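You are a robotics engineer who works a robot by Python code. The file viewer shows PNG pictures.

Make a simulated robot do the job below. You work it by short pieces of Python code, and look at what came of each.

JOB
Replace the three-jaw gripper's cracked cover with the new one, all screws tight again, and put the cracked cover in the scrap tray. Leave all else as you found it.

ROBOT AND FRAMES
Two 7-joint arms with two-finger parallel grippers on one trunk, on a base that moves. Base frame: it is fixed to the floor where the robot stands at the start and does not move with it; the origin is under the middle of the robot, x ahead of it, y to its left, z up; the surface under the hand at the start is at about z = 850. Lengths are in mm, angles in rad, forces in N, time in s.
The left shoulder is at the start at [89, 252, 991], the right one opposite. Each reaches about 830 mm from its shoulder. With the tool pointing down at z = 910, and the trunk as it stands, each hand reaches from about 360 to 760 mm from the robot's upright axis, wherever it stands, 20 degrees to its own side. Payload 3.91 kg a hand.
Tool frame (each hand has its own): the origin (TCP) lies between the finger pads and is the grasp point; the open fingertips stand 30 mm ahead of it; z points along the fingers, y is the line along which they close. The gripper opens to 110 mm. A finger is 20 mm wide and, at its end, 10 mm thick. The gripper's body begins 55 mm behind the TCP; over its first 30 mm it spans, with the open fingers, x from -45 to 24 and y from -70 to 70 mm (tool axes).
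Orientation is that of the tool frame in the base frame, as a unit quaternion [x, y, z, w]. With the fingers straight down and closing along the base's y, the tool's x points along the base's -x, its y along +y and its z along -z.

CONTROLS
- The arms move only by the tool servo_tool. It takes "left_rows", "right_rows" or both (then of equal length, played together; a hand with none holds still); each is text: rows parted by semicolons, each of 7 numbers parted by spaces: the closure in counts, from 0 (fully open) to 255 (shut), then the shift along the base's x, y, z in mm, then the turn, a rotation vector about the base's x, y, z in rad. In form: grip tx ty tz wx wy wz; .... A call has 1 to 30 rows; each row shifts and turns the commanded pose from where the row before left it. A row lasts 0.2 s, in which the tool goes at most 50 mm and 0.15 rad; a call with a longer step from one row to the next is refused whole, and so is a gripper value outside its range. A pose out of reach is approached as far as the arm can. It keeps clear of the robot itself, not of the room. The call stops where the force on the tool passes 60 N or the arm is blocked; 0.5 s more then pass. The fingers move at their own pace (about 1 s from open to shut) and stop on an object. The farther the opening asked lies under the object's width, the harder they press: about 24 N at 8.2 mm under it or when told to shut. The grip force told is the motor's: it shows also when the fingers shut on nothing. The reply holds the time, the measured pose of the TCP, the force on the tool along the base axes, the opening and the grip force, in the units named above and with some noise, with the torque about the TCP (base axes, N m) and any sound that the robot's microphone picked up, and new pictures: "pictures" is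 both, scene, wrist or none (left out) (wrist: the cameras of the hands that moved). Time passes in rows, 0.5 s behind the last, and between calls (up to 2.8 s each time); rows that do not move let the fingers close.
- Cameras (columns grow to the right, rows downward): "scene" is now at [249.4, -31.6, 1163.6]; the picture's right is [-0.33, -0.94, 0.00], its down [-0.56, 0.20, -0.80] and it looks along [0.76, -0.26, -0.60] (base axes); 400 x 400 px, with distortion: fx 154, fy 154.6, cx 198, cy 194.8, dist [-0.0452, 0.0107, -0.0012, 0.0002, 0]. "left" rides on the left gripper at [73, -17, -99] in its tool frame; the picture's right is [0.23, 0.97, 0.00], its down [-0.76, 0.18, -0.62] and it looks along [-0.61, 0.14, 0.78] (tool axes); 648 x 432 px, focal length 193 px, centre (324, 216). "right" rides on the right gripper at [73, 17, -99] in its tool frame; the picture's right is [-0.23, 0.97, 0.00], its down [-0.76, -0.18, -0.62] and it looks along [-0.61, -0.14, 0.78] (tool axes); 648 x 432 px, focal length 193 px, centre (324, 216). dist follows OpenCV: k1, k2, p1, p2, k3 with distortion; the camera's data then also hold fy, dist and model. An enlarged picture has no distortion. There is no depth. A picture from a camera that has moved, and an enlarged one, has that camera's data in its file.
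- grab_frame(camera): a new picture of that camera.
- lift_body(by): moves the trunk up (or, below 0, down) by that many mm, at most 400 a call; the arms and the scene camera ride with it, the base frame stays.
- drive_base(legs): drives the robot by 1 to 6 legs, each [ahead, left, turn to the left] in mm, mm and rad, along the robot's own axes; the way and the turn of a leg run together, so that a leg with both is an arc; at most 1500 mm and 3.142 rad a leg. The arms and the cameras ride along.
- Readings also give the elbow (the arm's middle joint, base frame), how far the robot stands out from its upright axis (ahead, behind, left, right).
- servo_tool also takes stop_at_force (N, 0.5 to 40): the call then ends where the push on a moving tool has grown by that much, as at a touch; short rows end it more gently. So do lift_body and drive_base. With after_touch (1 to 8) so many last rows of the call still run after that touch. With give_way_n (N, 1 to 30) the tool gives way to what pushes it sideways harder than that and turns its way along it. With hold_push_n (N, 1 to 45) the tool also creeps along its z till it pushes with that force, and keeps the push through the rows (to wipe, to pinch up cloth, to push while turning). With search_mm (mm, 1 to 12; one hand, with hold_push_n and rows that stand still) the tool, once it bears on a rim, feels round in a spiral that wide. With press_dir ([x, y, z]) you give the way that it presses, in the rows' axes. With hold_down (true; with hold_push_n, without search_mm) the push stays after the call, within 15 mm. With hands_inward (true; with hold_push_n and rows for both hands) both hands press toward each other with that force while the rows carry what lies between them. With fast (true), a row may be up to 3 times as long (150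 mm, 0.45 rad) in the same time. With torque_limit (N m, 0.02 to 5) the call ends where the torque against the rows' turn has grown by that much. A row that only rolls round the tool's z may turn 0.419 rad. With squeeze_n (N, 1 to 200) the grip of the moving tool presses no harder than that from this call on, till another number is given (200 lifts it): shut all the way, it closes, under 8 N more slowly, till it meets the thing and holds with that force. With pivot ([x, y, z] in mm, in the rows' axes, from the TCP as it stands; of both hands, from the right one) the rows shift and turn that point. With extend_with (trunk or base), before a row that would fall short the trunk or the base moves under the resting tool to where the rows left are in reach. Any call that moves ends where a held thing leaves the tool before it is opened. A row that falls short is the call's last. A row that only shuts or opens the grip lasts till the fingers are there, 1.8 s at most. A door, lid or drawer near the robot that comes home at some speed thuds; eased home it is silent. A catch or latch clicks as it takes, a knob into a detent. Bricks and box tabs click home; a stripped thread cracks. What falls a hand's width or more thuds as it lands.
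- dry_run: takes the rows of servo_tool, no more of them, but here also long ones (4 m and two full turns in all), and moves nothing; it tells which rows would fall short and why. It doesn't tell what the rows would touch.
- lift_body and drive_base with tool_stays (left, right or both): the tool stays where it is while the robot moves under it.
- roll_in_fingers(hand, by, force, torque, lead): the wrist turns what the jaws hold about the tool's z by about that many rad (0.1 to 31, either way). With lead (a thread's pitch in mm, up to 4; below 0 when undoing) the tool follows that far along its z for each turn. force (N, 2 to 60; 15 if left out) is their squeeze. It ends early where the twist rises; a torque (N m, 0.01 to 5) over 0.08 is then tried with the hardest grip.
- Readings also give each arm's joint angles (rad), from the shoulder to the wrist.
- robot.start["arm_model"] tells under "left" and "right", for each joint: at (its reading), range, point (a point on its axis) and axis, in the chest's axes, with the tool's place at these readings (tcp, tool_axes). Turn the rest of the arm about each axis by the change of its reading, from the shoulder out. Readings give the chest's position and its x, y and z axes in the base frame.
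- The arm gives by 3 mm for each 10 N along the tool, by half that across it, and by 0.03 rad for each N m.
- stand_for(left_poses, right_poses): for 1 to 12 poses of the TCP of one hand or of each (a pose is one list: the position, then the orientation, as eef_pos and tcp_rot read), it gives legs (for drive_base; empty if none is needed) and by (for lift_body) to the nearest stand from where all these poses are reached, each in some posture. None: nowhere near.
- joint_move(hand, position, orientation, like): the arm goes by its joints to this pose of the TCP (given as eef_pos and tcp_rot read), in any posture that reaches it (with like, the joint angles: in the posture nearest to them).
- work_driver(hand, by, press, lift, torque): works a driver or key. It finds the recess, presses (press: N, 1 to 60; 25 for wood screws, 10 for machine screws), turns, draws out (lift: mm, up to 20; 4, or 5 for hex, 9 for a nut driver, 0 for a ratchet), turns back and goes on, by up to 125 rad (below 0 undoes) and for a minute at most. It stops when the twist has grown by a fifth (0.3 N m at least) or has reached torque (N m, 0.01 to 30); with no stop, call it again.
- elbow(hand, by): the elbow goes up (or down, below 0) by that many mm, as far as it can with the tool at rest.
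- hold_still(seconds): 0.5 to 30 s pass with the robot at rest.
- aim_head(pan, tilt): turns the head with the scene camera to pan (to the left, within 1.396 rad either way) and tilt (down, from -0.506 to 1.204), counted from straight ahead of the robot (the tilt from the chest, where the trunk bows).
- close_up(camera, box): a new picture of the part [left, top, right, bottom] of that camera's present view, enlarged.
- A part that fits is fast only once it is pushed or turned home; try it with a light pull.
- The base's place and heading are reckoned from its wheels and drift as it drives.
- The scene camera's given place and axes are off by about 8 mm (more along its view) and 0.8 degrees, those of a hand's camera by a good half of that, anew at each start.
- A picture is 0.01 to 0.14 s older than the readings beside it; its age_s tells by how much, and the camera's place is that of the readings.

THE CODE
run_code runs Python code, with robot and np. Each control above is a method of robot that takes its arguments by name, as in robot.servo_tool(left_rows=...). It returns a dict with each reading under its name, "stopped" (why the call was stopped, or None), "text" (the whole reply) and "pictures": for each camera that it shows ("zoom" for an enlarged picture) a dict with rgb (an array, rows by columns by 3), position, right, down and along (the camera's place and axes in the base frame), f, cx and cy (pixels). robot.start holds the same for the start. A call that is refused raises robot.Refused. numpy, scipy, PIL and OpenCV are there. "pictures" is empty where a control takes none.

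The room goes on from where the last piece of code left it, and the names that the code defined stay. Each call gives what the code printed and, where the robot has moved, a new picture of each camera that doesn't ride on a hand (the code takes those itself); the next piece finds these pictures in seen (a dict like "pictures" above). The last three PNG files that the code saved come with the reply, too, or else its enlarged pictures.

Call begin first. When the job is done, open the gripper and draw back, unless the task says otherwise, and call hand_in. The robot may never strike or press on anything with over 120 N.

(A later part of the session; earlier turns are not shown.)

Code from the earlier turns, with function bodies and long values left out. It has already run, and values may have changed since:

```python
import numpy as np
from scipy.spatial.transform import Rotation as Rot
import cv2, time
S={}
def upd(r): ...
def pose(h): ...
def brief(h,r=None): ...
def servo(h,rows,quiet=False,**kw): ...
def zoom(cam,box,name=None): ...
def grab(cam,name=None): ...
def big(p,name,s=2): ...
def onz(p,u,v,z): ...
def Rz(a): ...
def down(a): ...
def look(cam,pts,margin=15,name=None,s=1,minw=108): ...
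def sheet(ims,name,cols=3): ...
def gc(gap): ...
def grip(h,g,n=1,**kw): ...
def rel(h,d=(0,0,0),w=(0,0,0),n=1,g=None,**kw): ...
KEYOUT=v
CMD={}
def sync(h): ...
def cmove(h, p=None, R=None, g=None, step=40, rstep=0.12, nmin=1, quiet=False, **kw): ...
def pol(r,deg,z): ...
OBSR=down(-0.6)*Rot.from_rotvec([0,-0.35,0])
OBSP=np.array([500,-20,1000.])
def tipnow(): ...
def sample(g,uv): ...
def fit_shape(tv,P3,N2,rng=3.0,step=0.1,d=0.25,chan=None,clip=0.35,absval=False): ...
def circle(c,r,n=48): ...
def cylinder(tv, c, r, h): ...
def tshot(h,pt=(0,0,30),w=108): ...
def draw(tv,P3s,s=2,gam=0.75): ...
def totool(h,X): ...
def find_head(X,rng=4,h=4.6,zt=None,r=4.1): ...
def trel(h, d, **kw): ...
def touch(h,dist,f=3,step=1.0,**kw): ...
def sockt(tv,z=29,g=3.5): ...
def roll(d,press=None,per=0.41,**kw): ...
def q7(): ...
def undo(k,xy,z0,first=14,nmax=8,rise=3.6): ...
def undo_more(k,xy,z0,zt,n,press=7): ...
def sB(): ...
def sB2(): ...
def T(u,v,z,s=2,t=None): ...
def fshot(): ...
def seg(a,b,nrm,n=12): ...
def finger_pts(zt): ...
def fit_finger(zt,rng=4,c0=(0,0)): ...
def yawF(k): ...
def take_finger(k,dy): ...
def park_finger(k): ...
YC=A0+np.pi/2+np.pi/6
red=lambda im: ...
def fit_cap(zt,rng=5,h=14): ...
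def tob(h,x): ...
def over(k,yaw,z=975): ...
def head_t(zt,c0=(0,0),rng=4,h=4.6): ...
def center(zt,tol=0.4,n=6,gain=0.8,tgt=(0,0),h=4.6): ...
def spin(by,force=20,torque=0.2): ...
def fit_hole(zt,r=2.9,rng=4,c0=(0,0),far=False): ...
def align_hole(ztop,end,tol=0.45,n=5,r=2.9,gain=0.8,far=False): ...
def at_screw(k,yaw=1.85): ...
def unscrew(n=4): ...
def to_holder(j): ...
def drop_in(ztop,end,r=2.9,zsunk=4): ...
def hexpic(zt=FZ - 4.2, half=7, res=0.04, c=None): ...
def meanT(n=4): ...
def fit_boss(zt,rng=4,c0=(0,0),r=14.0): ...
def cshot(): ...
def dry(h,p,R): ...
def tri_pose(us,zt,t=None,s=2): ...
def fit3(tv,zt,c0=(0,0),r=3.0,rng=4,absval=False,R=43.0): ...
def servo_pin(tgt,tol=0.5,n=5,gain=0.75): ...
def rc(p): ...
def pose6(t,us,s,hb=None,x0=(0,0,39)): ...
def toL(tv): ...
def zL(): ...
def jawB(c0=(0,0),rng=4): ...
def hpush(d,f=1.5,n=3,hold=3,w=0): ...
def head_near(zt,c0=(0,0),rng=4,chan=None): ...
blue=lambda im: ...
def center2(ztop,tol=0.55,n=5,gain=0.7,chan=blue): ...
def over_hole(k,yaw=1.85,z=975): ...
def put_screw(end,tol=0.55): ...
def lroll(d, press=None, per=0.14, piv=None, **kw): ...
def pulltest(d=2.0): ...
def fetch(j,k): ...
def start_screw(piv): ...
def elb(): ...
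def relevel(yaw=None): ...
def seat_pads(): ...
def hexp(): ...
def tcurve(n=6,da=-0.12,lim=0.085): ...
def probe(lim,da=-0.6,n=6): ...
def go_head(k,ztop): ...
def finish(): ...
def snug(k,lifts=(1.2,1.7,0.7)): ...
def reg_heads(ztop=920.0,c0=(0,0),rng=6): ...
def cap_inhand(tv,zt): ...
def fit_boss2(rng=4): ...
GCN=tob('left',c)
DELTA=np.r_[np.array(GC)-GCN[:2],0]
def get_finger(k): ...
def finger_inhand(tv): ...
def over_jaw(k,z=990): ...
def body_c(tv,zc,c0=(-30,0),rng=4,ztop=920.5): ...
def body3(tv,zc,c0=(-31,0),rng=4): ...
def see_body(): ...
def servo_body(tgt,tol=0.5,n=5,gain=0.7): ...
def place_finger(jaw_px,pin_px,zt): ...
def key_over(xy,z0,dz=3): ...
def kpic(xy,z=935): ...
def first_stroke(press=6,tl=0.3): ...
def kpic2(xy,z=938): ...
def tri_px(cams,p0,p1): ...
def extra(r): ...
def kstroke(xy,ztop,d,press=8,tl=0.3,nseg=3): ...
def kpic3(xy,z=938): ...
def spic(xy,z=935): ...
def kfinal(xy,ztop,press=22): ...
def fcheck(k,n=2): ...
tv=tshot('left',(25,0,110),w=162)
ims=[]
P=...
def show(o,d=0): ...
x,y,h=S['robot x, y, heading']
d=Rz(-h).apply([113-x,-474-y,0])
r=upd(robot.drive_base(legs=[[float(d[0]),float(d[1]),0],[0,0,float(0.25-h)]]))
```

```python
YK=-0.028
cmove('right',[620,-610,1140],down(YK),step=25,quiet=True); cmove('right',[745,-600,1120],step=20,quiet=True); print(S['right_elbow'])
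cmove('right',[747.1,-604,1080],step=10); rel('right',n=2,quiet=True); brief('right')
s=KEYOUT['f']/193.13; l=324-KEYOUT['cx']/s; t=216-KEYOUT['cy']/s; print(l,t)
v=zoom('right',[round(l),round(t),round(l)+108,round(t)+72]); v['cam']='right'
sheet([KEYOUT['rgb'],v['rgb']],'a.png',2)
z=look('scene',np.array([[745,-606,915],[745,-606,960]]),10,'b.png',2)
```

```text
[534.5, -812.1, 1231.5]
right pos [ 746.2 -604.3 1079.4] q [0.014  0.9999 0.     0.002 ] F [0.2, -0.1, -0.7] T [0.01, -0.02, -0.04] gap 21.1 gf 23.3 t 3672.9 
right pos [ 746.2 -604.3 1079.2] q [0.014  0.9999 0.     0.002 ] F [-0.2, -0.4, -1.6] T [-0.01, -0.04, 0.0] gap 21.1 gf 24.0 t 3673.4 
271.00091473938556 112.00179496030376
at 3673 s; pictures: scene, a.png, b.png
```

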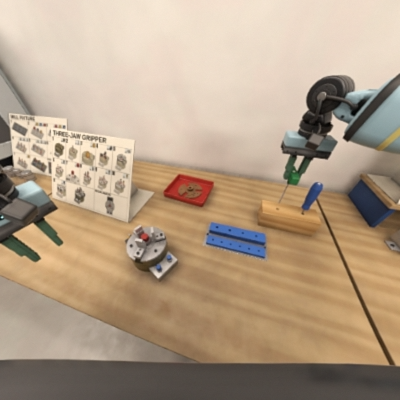

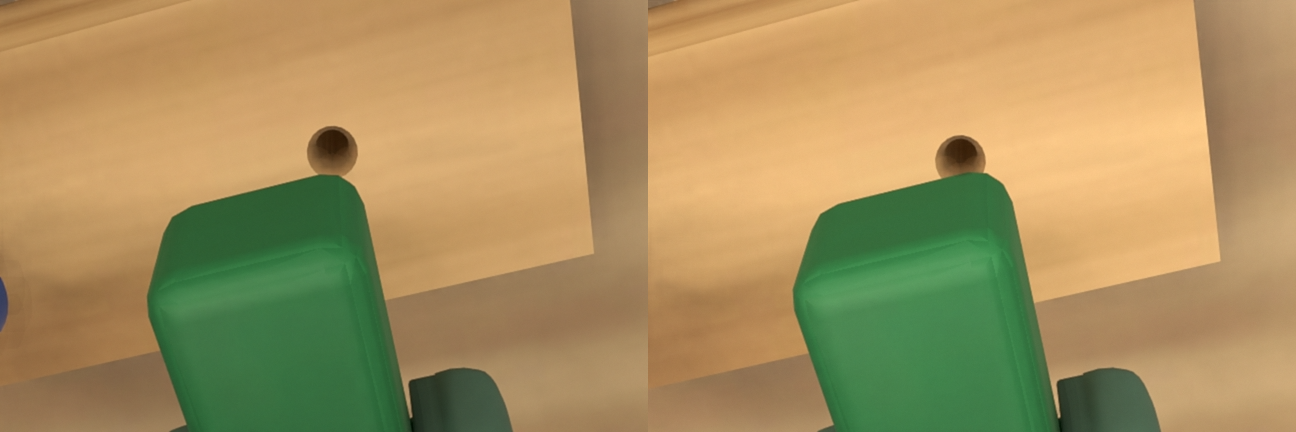

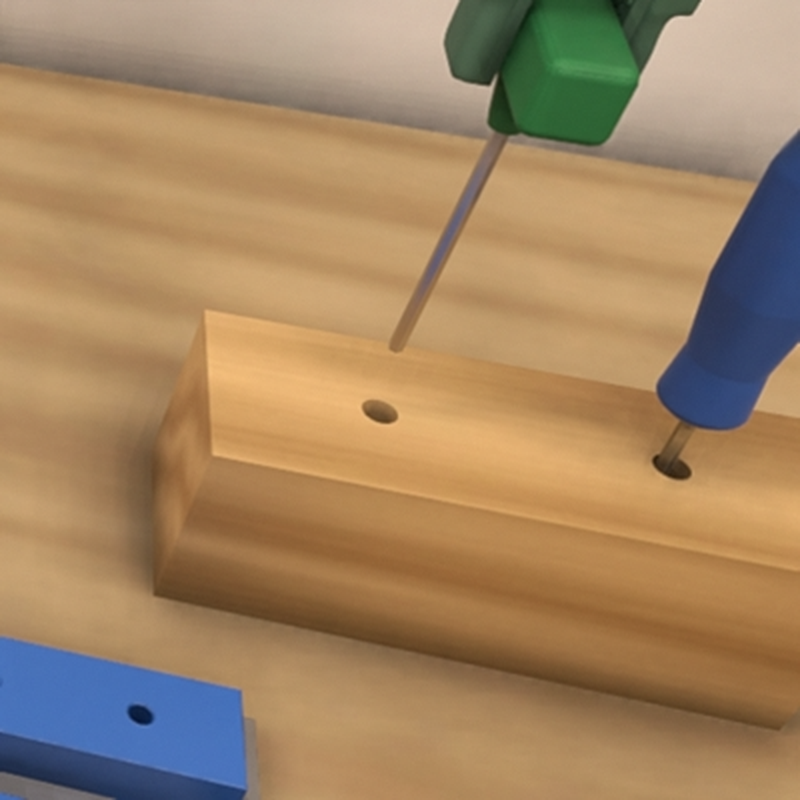

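```python
h0=onz(KEYOUT,332,152,922); h1=onz(v,312.5,161,922); print(h0,h1)
e=(h1-np.array(v['position']))-(h0-np.array(KEYOUT['position']))+np.array([-1.2,0.3,0]); print(e)
rel('right',[e[0]*0.9,e[1]*0.9,-14],n=5,quiet=True); rel('right',n=2,quiet=True); print(tipnow().round(1))
a=look('scene',np.array([[745,-606,915],[745,-606,940]]),6)['rgb']
r=touch('right',22,f=2.5,step=1.5); print(tipnow().round(1))
b=look('scene',np.array([[745,-606,915],[745,-606,940]]),6)['rgb']; sheet([a,b],'a.png',2)
```

```text
[ 748.72148915 -604.49349342  922.        ] [ 747.26867671 -608.01895757  922.        ]
[-0.05281243 -2.42546415  2.4       ]
[ 747.  -604.5  928.6]
right pos [ 748.5 -604.7 1049.1] q [0.014  0.9999 0.     0.002 ] F [-0.2, 0.8, 0.0] T [-0.05, -0.03, 0.0] gap 21.1 gf 23.6 t 3678.4 STOP:stopped in row 13 (right hand): the force on the tool changed by as much as was asked; the commanded pose now lies on the row's line, as far along as the tool got
[ 748.8 -604.6  912.6]
at 3678 s; pictures: scene, a.png
```

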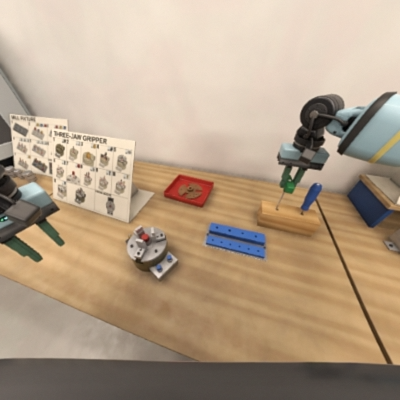

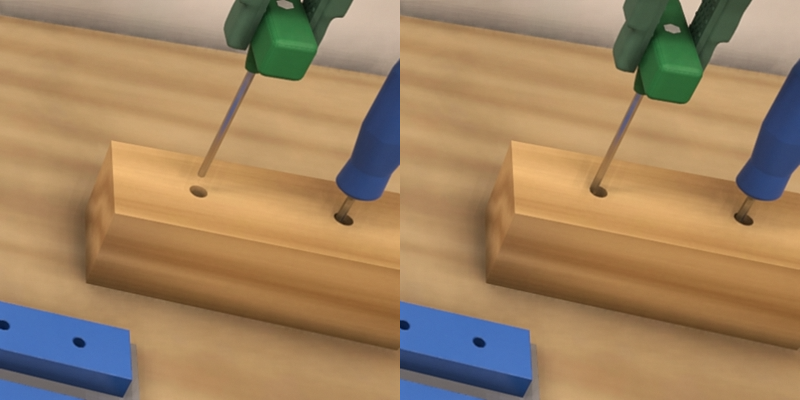

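```python
rel('right',[-1.0,-1.5,0],quiet=True)
for i in range(8):
    F=np.array(S['right_wrist_force']); d=np.clip(F[:2]*0.3,-0.8,0.8) if np.hypot(*F[:2])>1.3 else np.zeros(2)
    r=servo('right',[[255,d[0]/2,d[1]/2,0,0,0,0]]*2+[[255,0,0,0,0,0,0]]*4,hold_push_n=3)
    if r['stopped'] or pose('right')[0][2]<1012: break
look('scene',np.array([[745,-606,915],[745,-690,1070]]),8,'a.png',2);
```

```text
right pos [ 746.1 -605.9 1042.1] q [0.014  0.9999 0.     0.002 ] F [0.2, -0.8, -0.9] T [0.0, 0.01, 0.02] gap 21.1 gf 23.8 t 3680.6 
right pos [ 745.4 -606.9 1033.9] q [0.014  0.9999 0.     0.002 ] F [0.5, -0.3, -1.5] T [0.01, -0.02, -0.02] gap 21.4 gf 24.2 t 3682.1 
right pos [ 745.7 -607.2 1026.2] q [0.014  0.9999 0.     0.002 ] F [0.1, 0.3, -0.1] T [-0.01, 0.02, -0.04] gap 21.4 gf 23.7 t 3683.7 
right pos [ 746. -608. 1018.] q [0.014  0.9999 0.     0.002 ] F [0.0, 0.0, -0.5] T [-0.03, -0.01, 0.03] gap 21.4 gf 24.0 t 3685.1 
right pos [ 746.4 -607.5 1011.7] q [0.014  0.9999 0.     0.002 ] F [0.0, -0.2, -0.5] T [-0.05, 0.01, 0.0] gap 21.4 gf 23.9 t 3686.7
at 3687 s; pictures: scene, a.png
```

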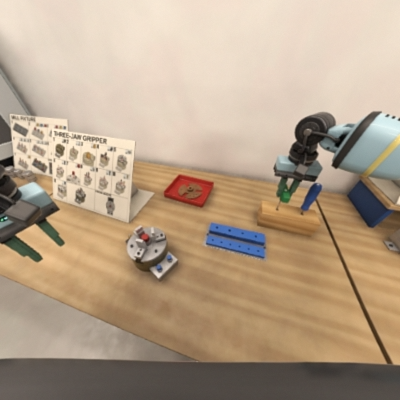

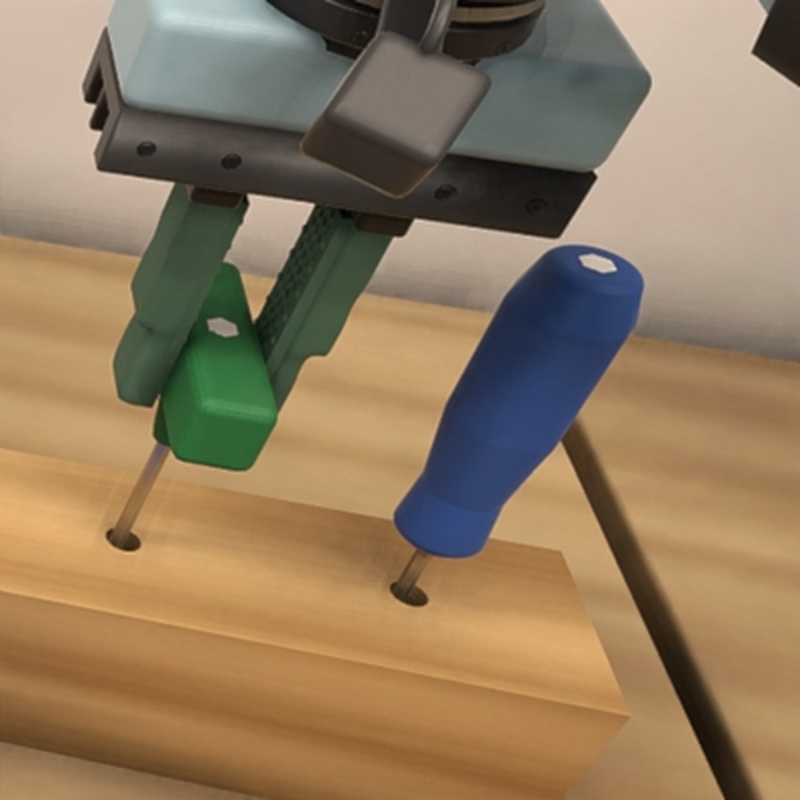

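```python
r=touch('right',27,f=2,step=1.0); print(tipnow().round(1))
look('scene',np.array([[745,-606,915],[745,-690,1070]]),8,'a.png',2);
```

```text
right pos [ 745.7 -608.   988.7] q [0.014  0.9999 0.     0.002 ] F [-0.2, 0.7, -1.1] T [-0.05, 0.03, 0.01] gap 21.3 gf 23.5 t 3692.5 STOP:stopped in row 26 (right hand): the force on the tool changed by as much as was asked; the commanded pose now lies on the row's line, as far along as the tool got
[ 746.  -607.9  852.2]
at 3692 s; pictures: scene, a.png
```

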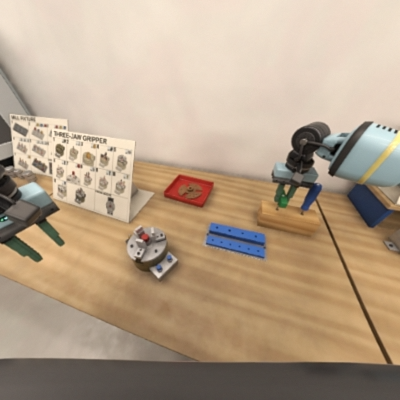

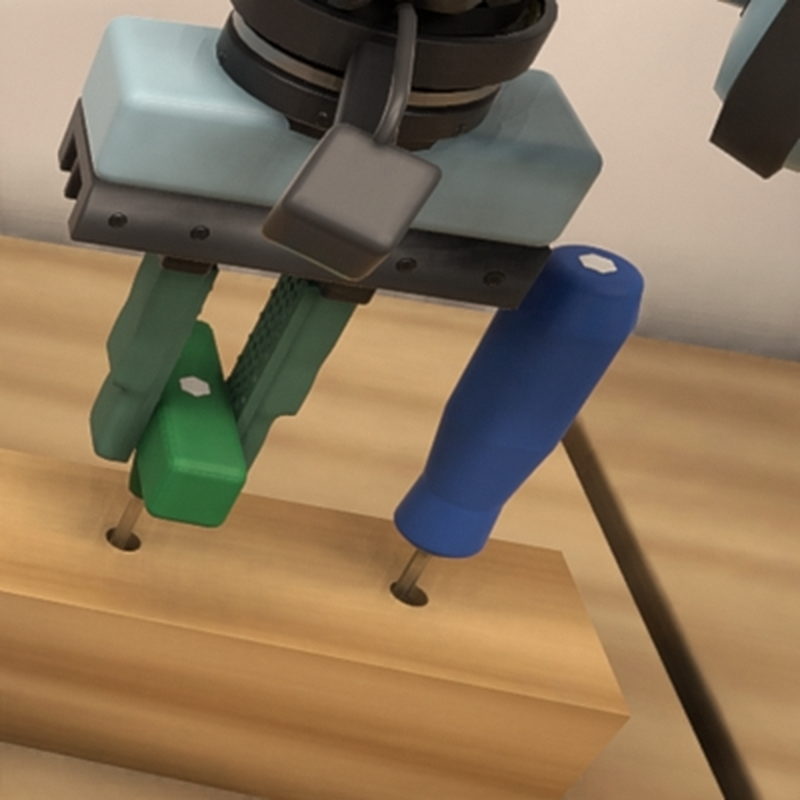

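```python
r=grip('right',gc(40),4); print(extra(r))
r=rel('right',[0,1,30],n=8,stop_at_force=4); r=rel('right',[0,5,110],n=6)
sync('right'); cmove('right',[560,-700,1140],step=25)
look('scene',np.array([[720,-560,850],[780,-760,850],[745,-690,1050]]),6,'a.png',2);
```

```text
right pos [ 745.7 -608.   988.7] q [0.014  0.9999 0.     0.002 ] F [-0.6, -0.8, 1.1] T [0.0, 0.01, 0.01] gap 40.1 gf 0.1 t 3693.6 
{}
right pos [ 746.4 -606.3 1021.6] q [0.014  0.9999 0.     0.002 ] F [0.6, -0.5, 0.1] T [-0.01, -0.05, -0.02] gap 40.1 gf 0.0 t 3695.6 
right pos [ 746.3 -601.7 1130.3] q [0.014  0.9999 0.     0.002 ] F [0.2, 0.4, 0.8] T [0.02, -0.01, -0.02] gap 40.1 gf 0.0 t 3697.3 
right pos [ 559.3 -703.1 1137.5] q [0.014  0.9999 0.001  0.003 ] F [0.1, 0.4, 1.3] T [-0.04, -0.01, 0.04] gap 40.1 gf 0.0 t 3699.5
at 3699 s; pictures: scene, a.png
```

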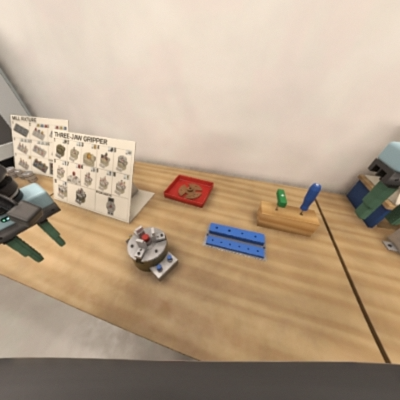

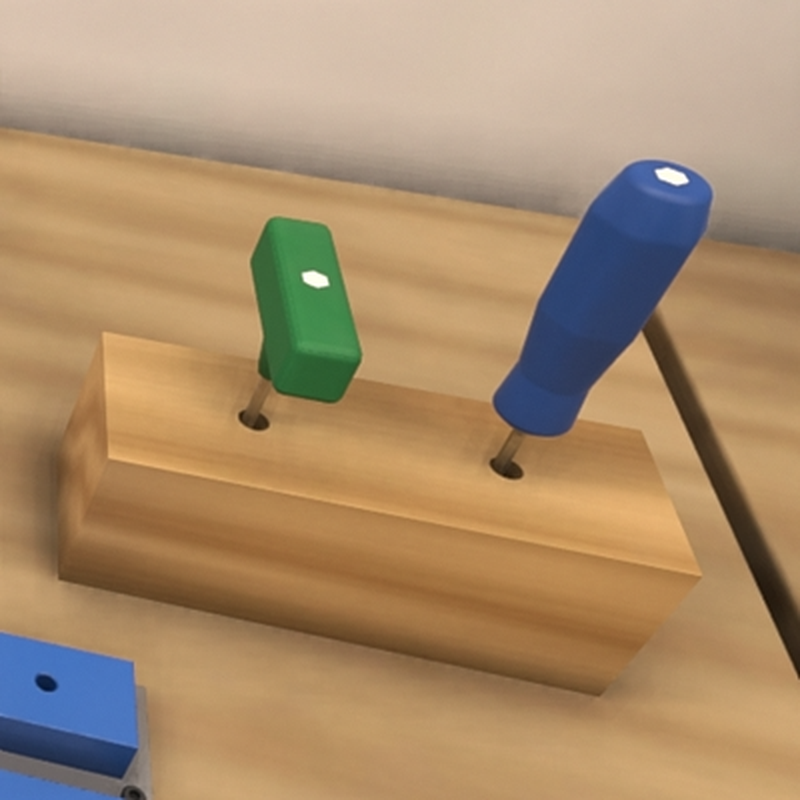

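```python
grip('right',0,2,quiet=True); grip('left',0,2,quiet=True)
x,y,h=S['robot x, y, heading']
r=upd(robot.drive_base(legs=[[0,0,float(-h)],[float(-30-x),float(-230-y),0]])); print(r['stopped'],S['robot x, y, heading'],extra(r)); brief('left'); brief('right')
p=grab('scene'); st=robot.start['pictures']['scene']
sheet([cv2.resize(i['rgb'],None,fx=2,fy=2,interpolation=cv2.INTER_LANCZOS4) for i in(st,p)],'a.png',2)
a=look('scene',np.array([pol(95,a,880) for a in range(0,360,45)]+[pol(0,0,965)]),3)['rgb']
b=look('scene',np.array([[750,-350,850],[940,-140,850],[750,-140,850],[940,-350,880]]),6)['rgb']
c_=look('scene',np.array([[580,-370,850],[670,-570,850],[580,-570,850],[670,-370,880]]),6)['rgb']
sheet([cv2.resize(i,None,fx=1.5,fy=1.5,interpolation=cv2.INTER_LANCZOS4) for i in(a,b,c_)],'b.png',3)
```

```text
None [-46.3, -227.6, 0.022] {}
left pos [ 300.7   89.1 1058.1] q [-0.4942  0.8693  0.      0.    ] F [1.7, -0.1, 0.1] T [-0.02, 0.0, 0.01] gap 109.5 gf 0.0 t 3705.7 
right pos [ 344.  -548.8 1136.5] q [ 0.123   0.9924 -0.001   0.001 ] F [-0.4, -0.3, 0.2] T [0.0, 0.01, 0.0] gap 109.9 gf 0.1 t 3705.7
at 3706 s; pictures: scene, a.png, b.png
```

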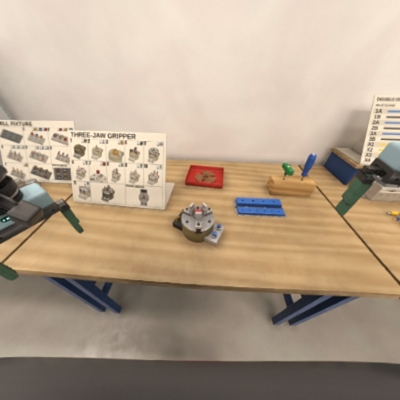

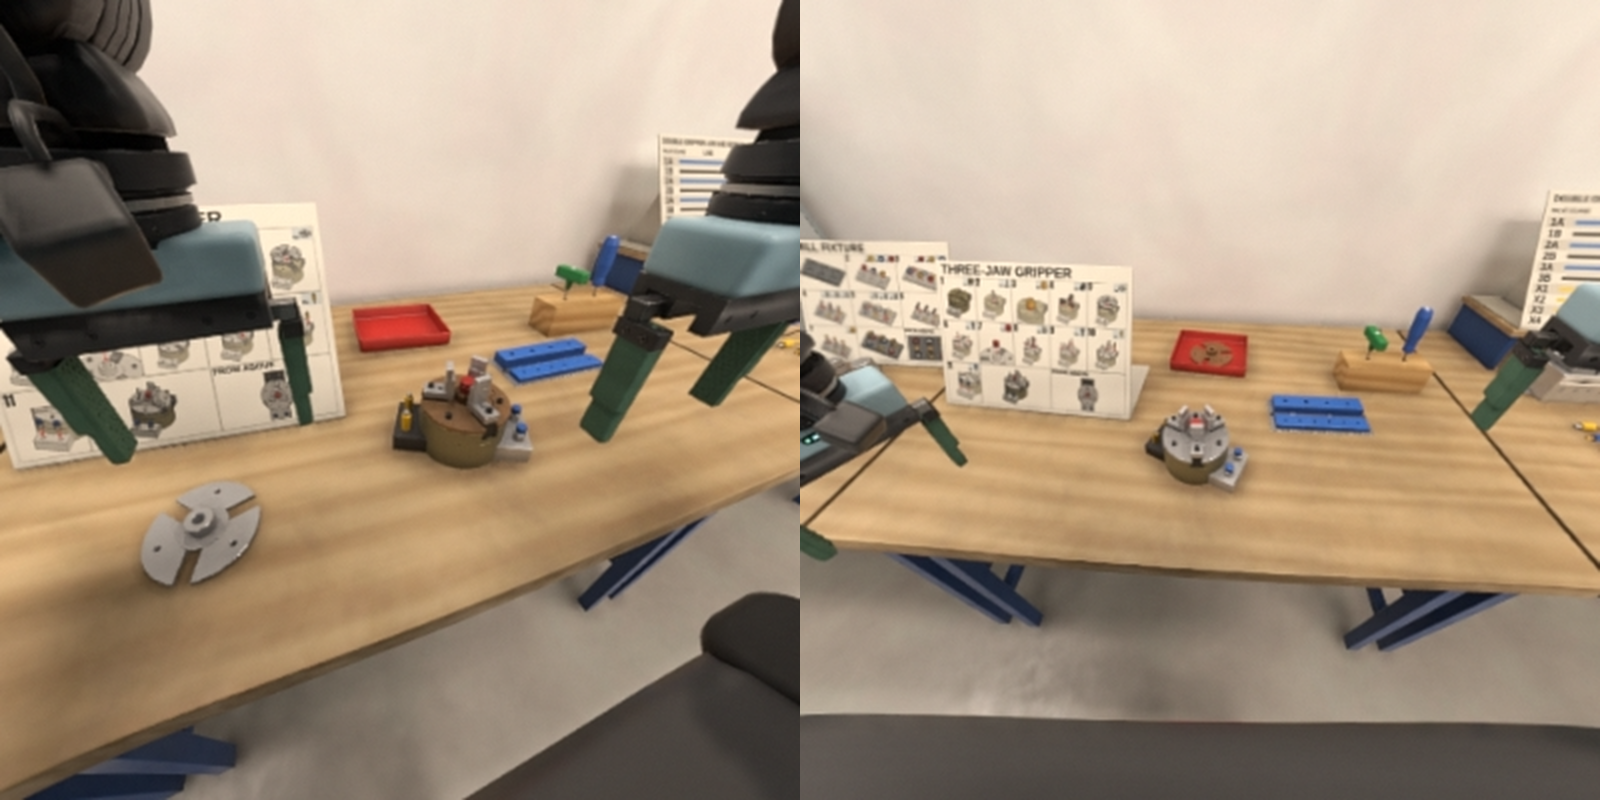

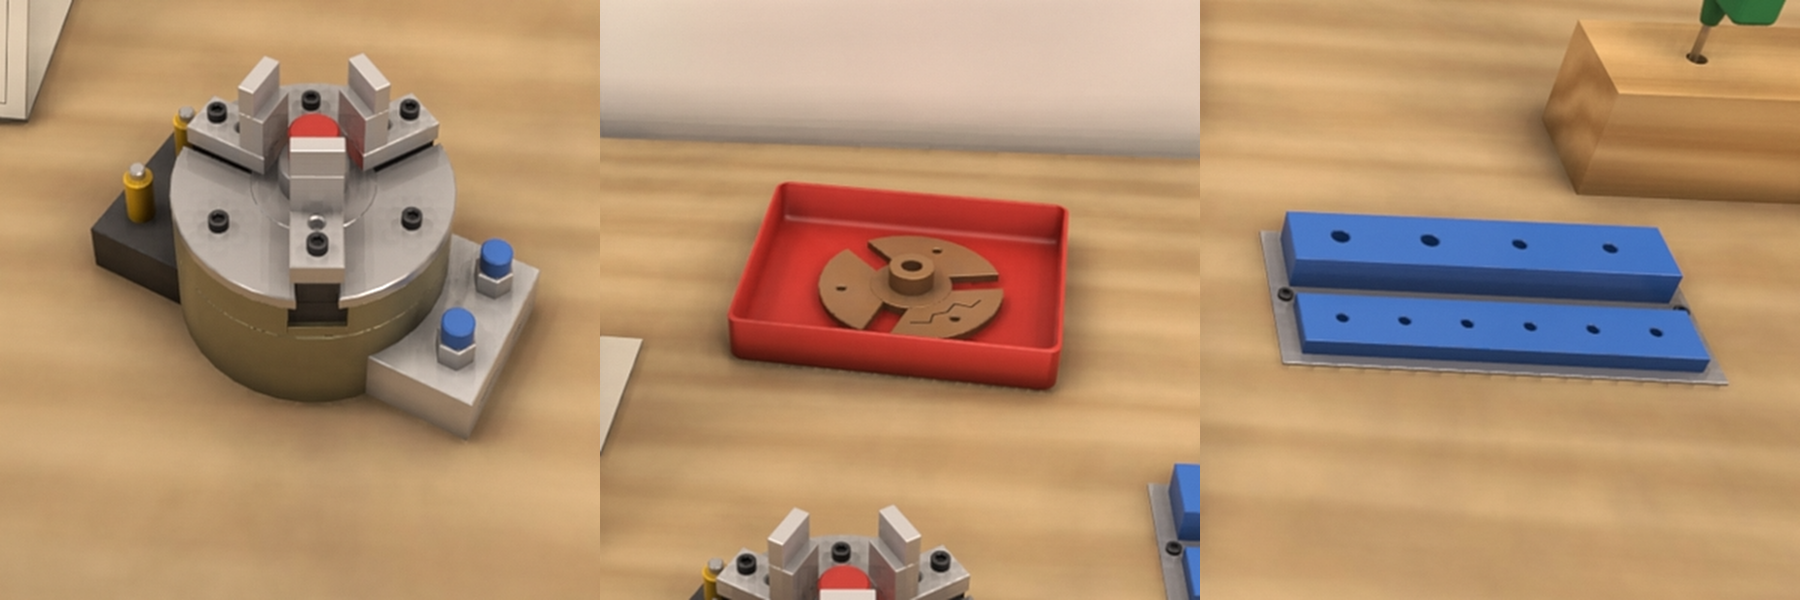

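Request:
hand_in()

```text
Handed in.
```

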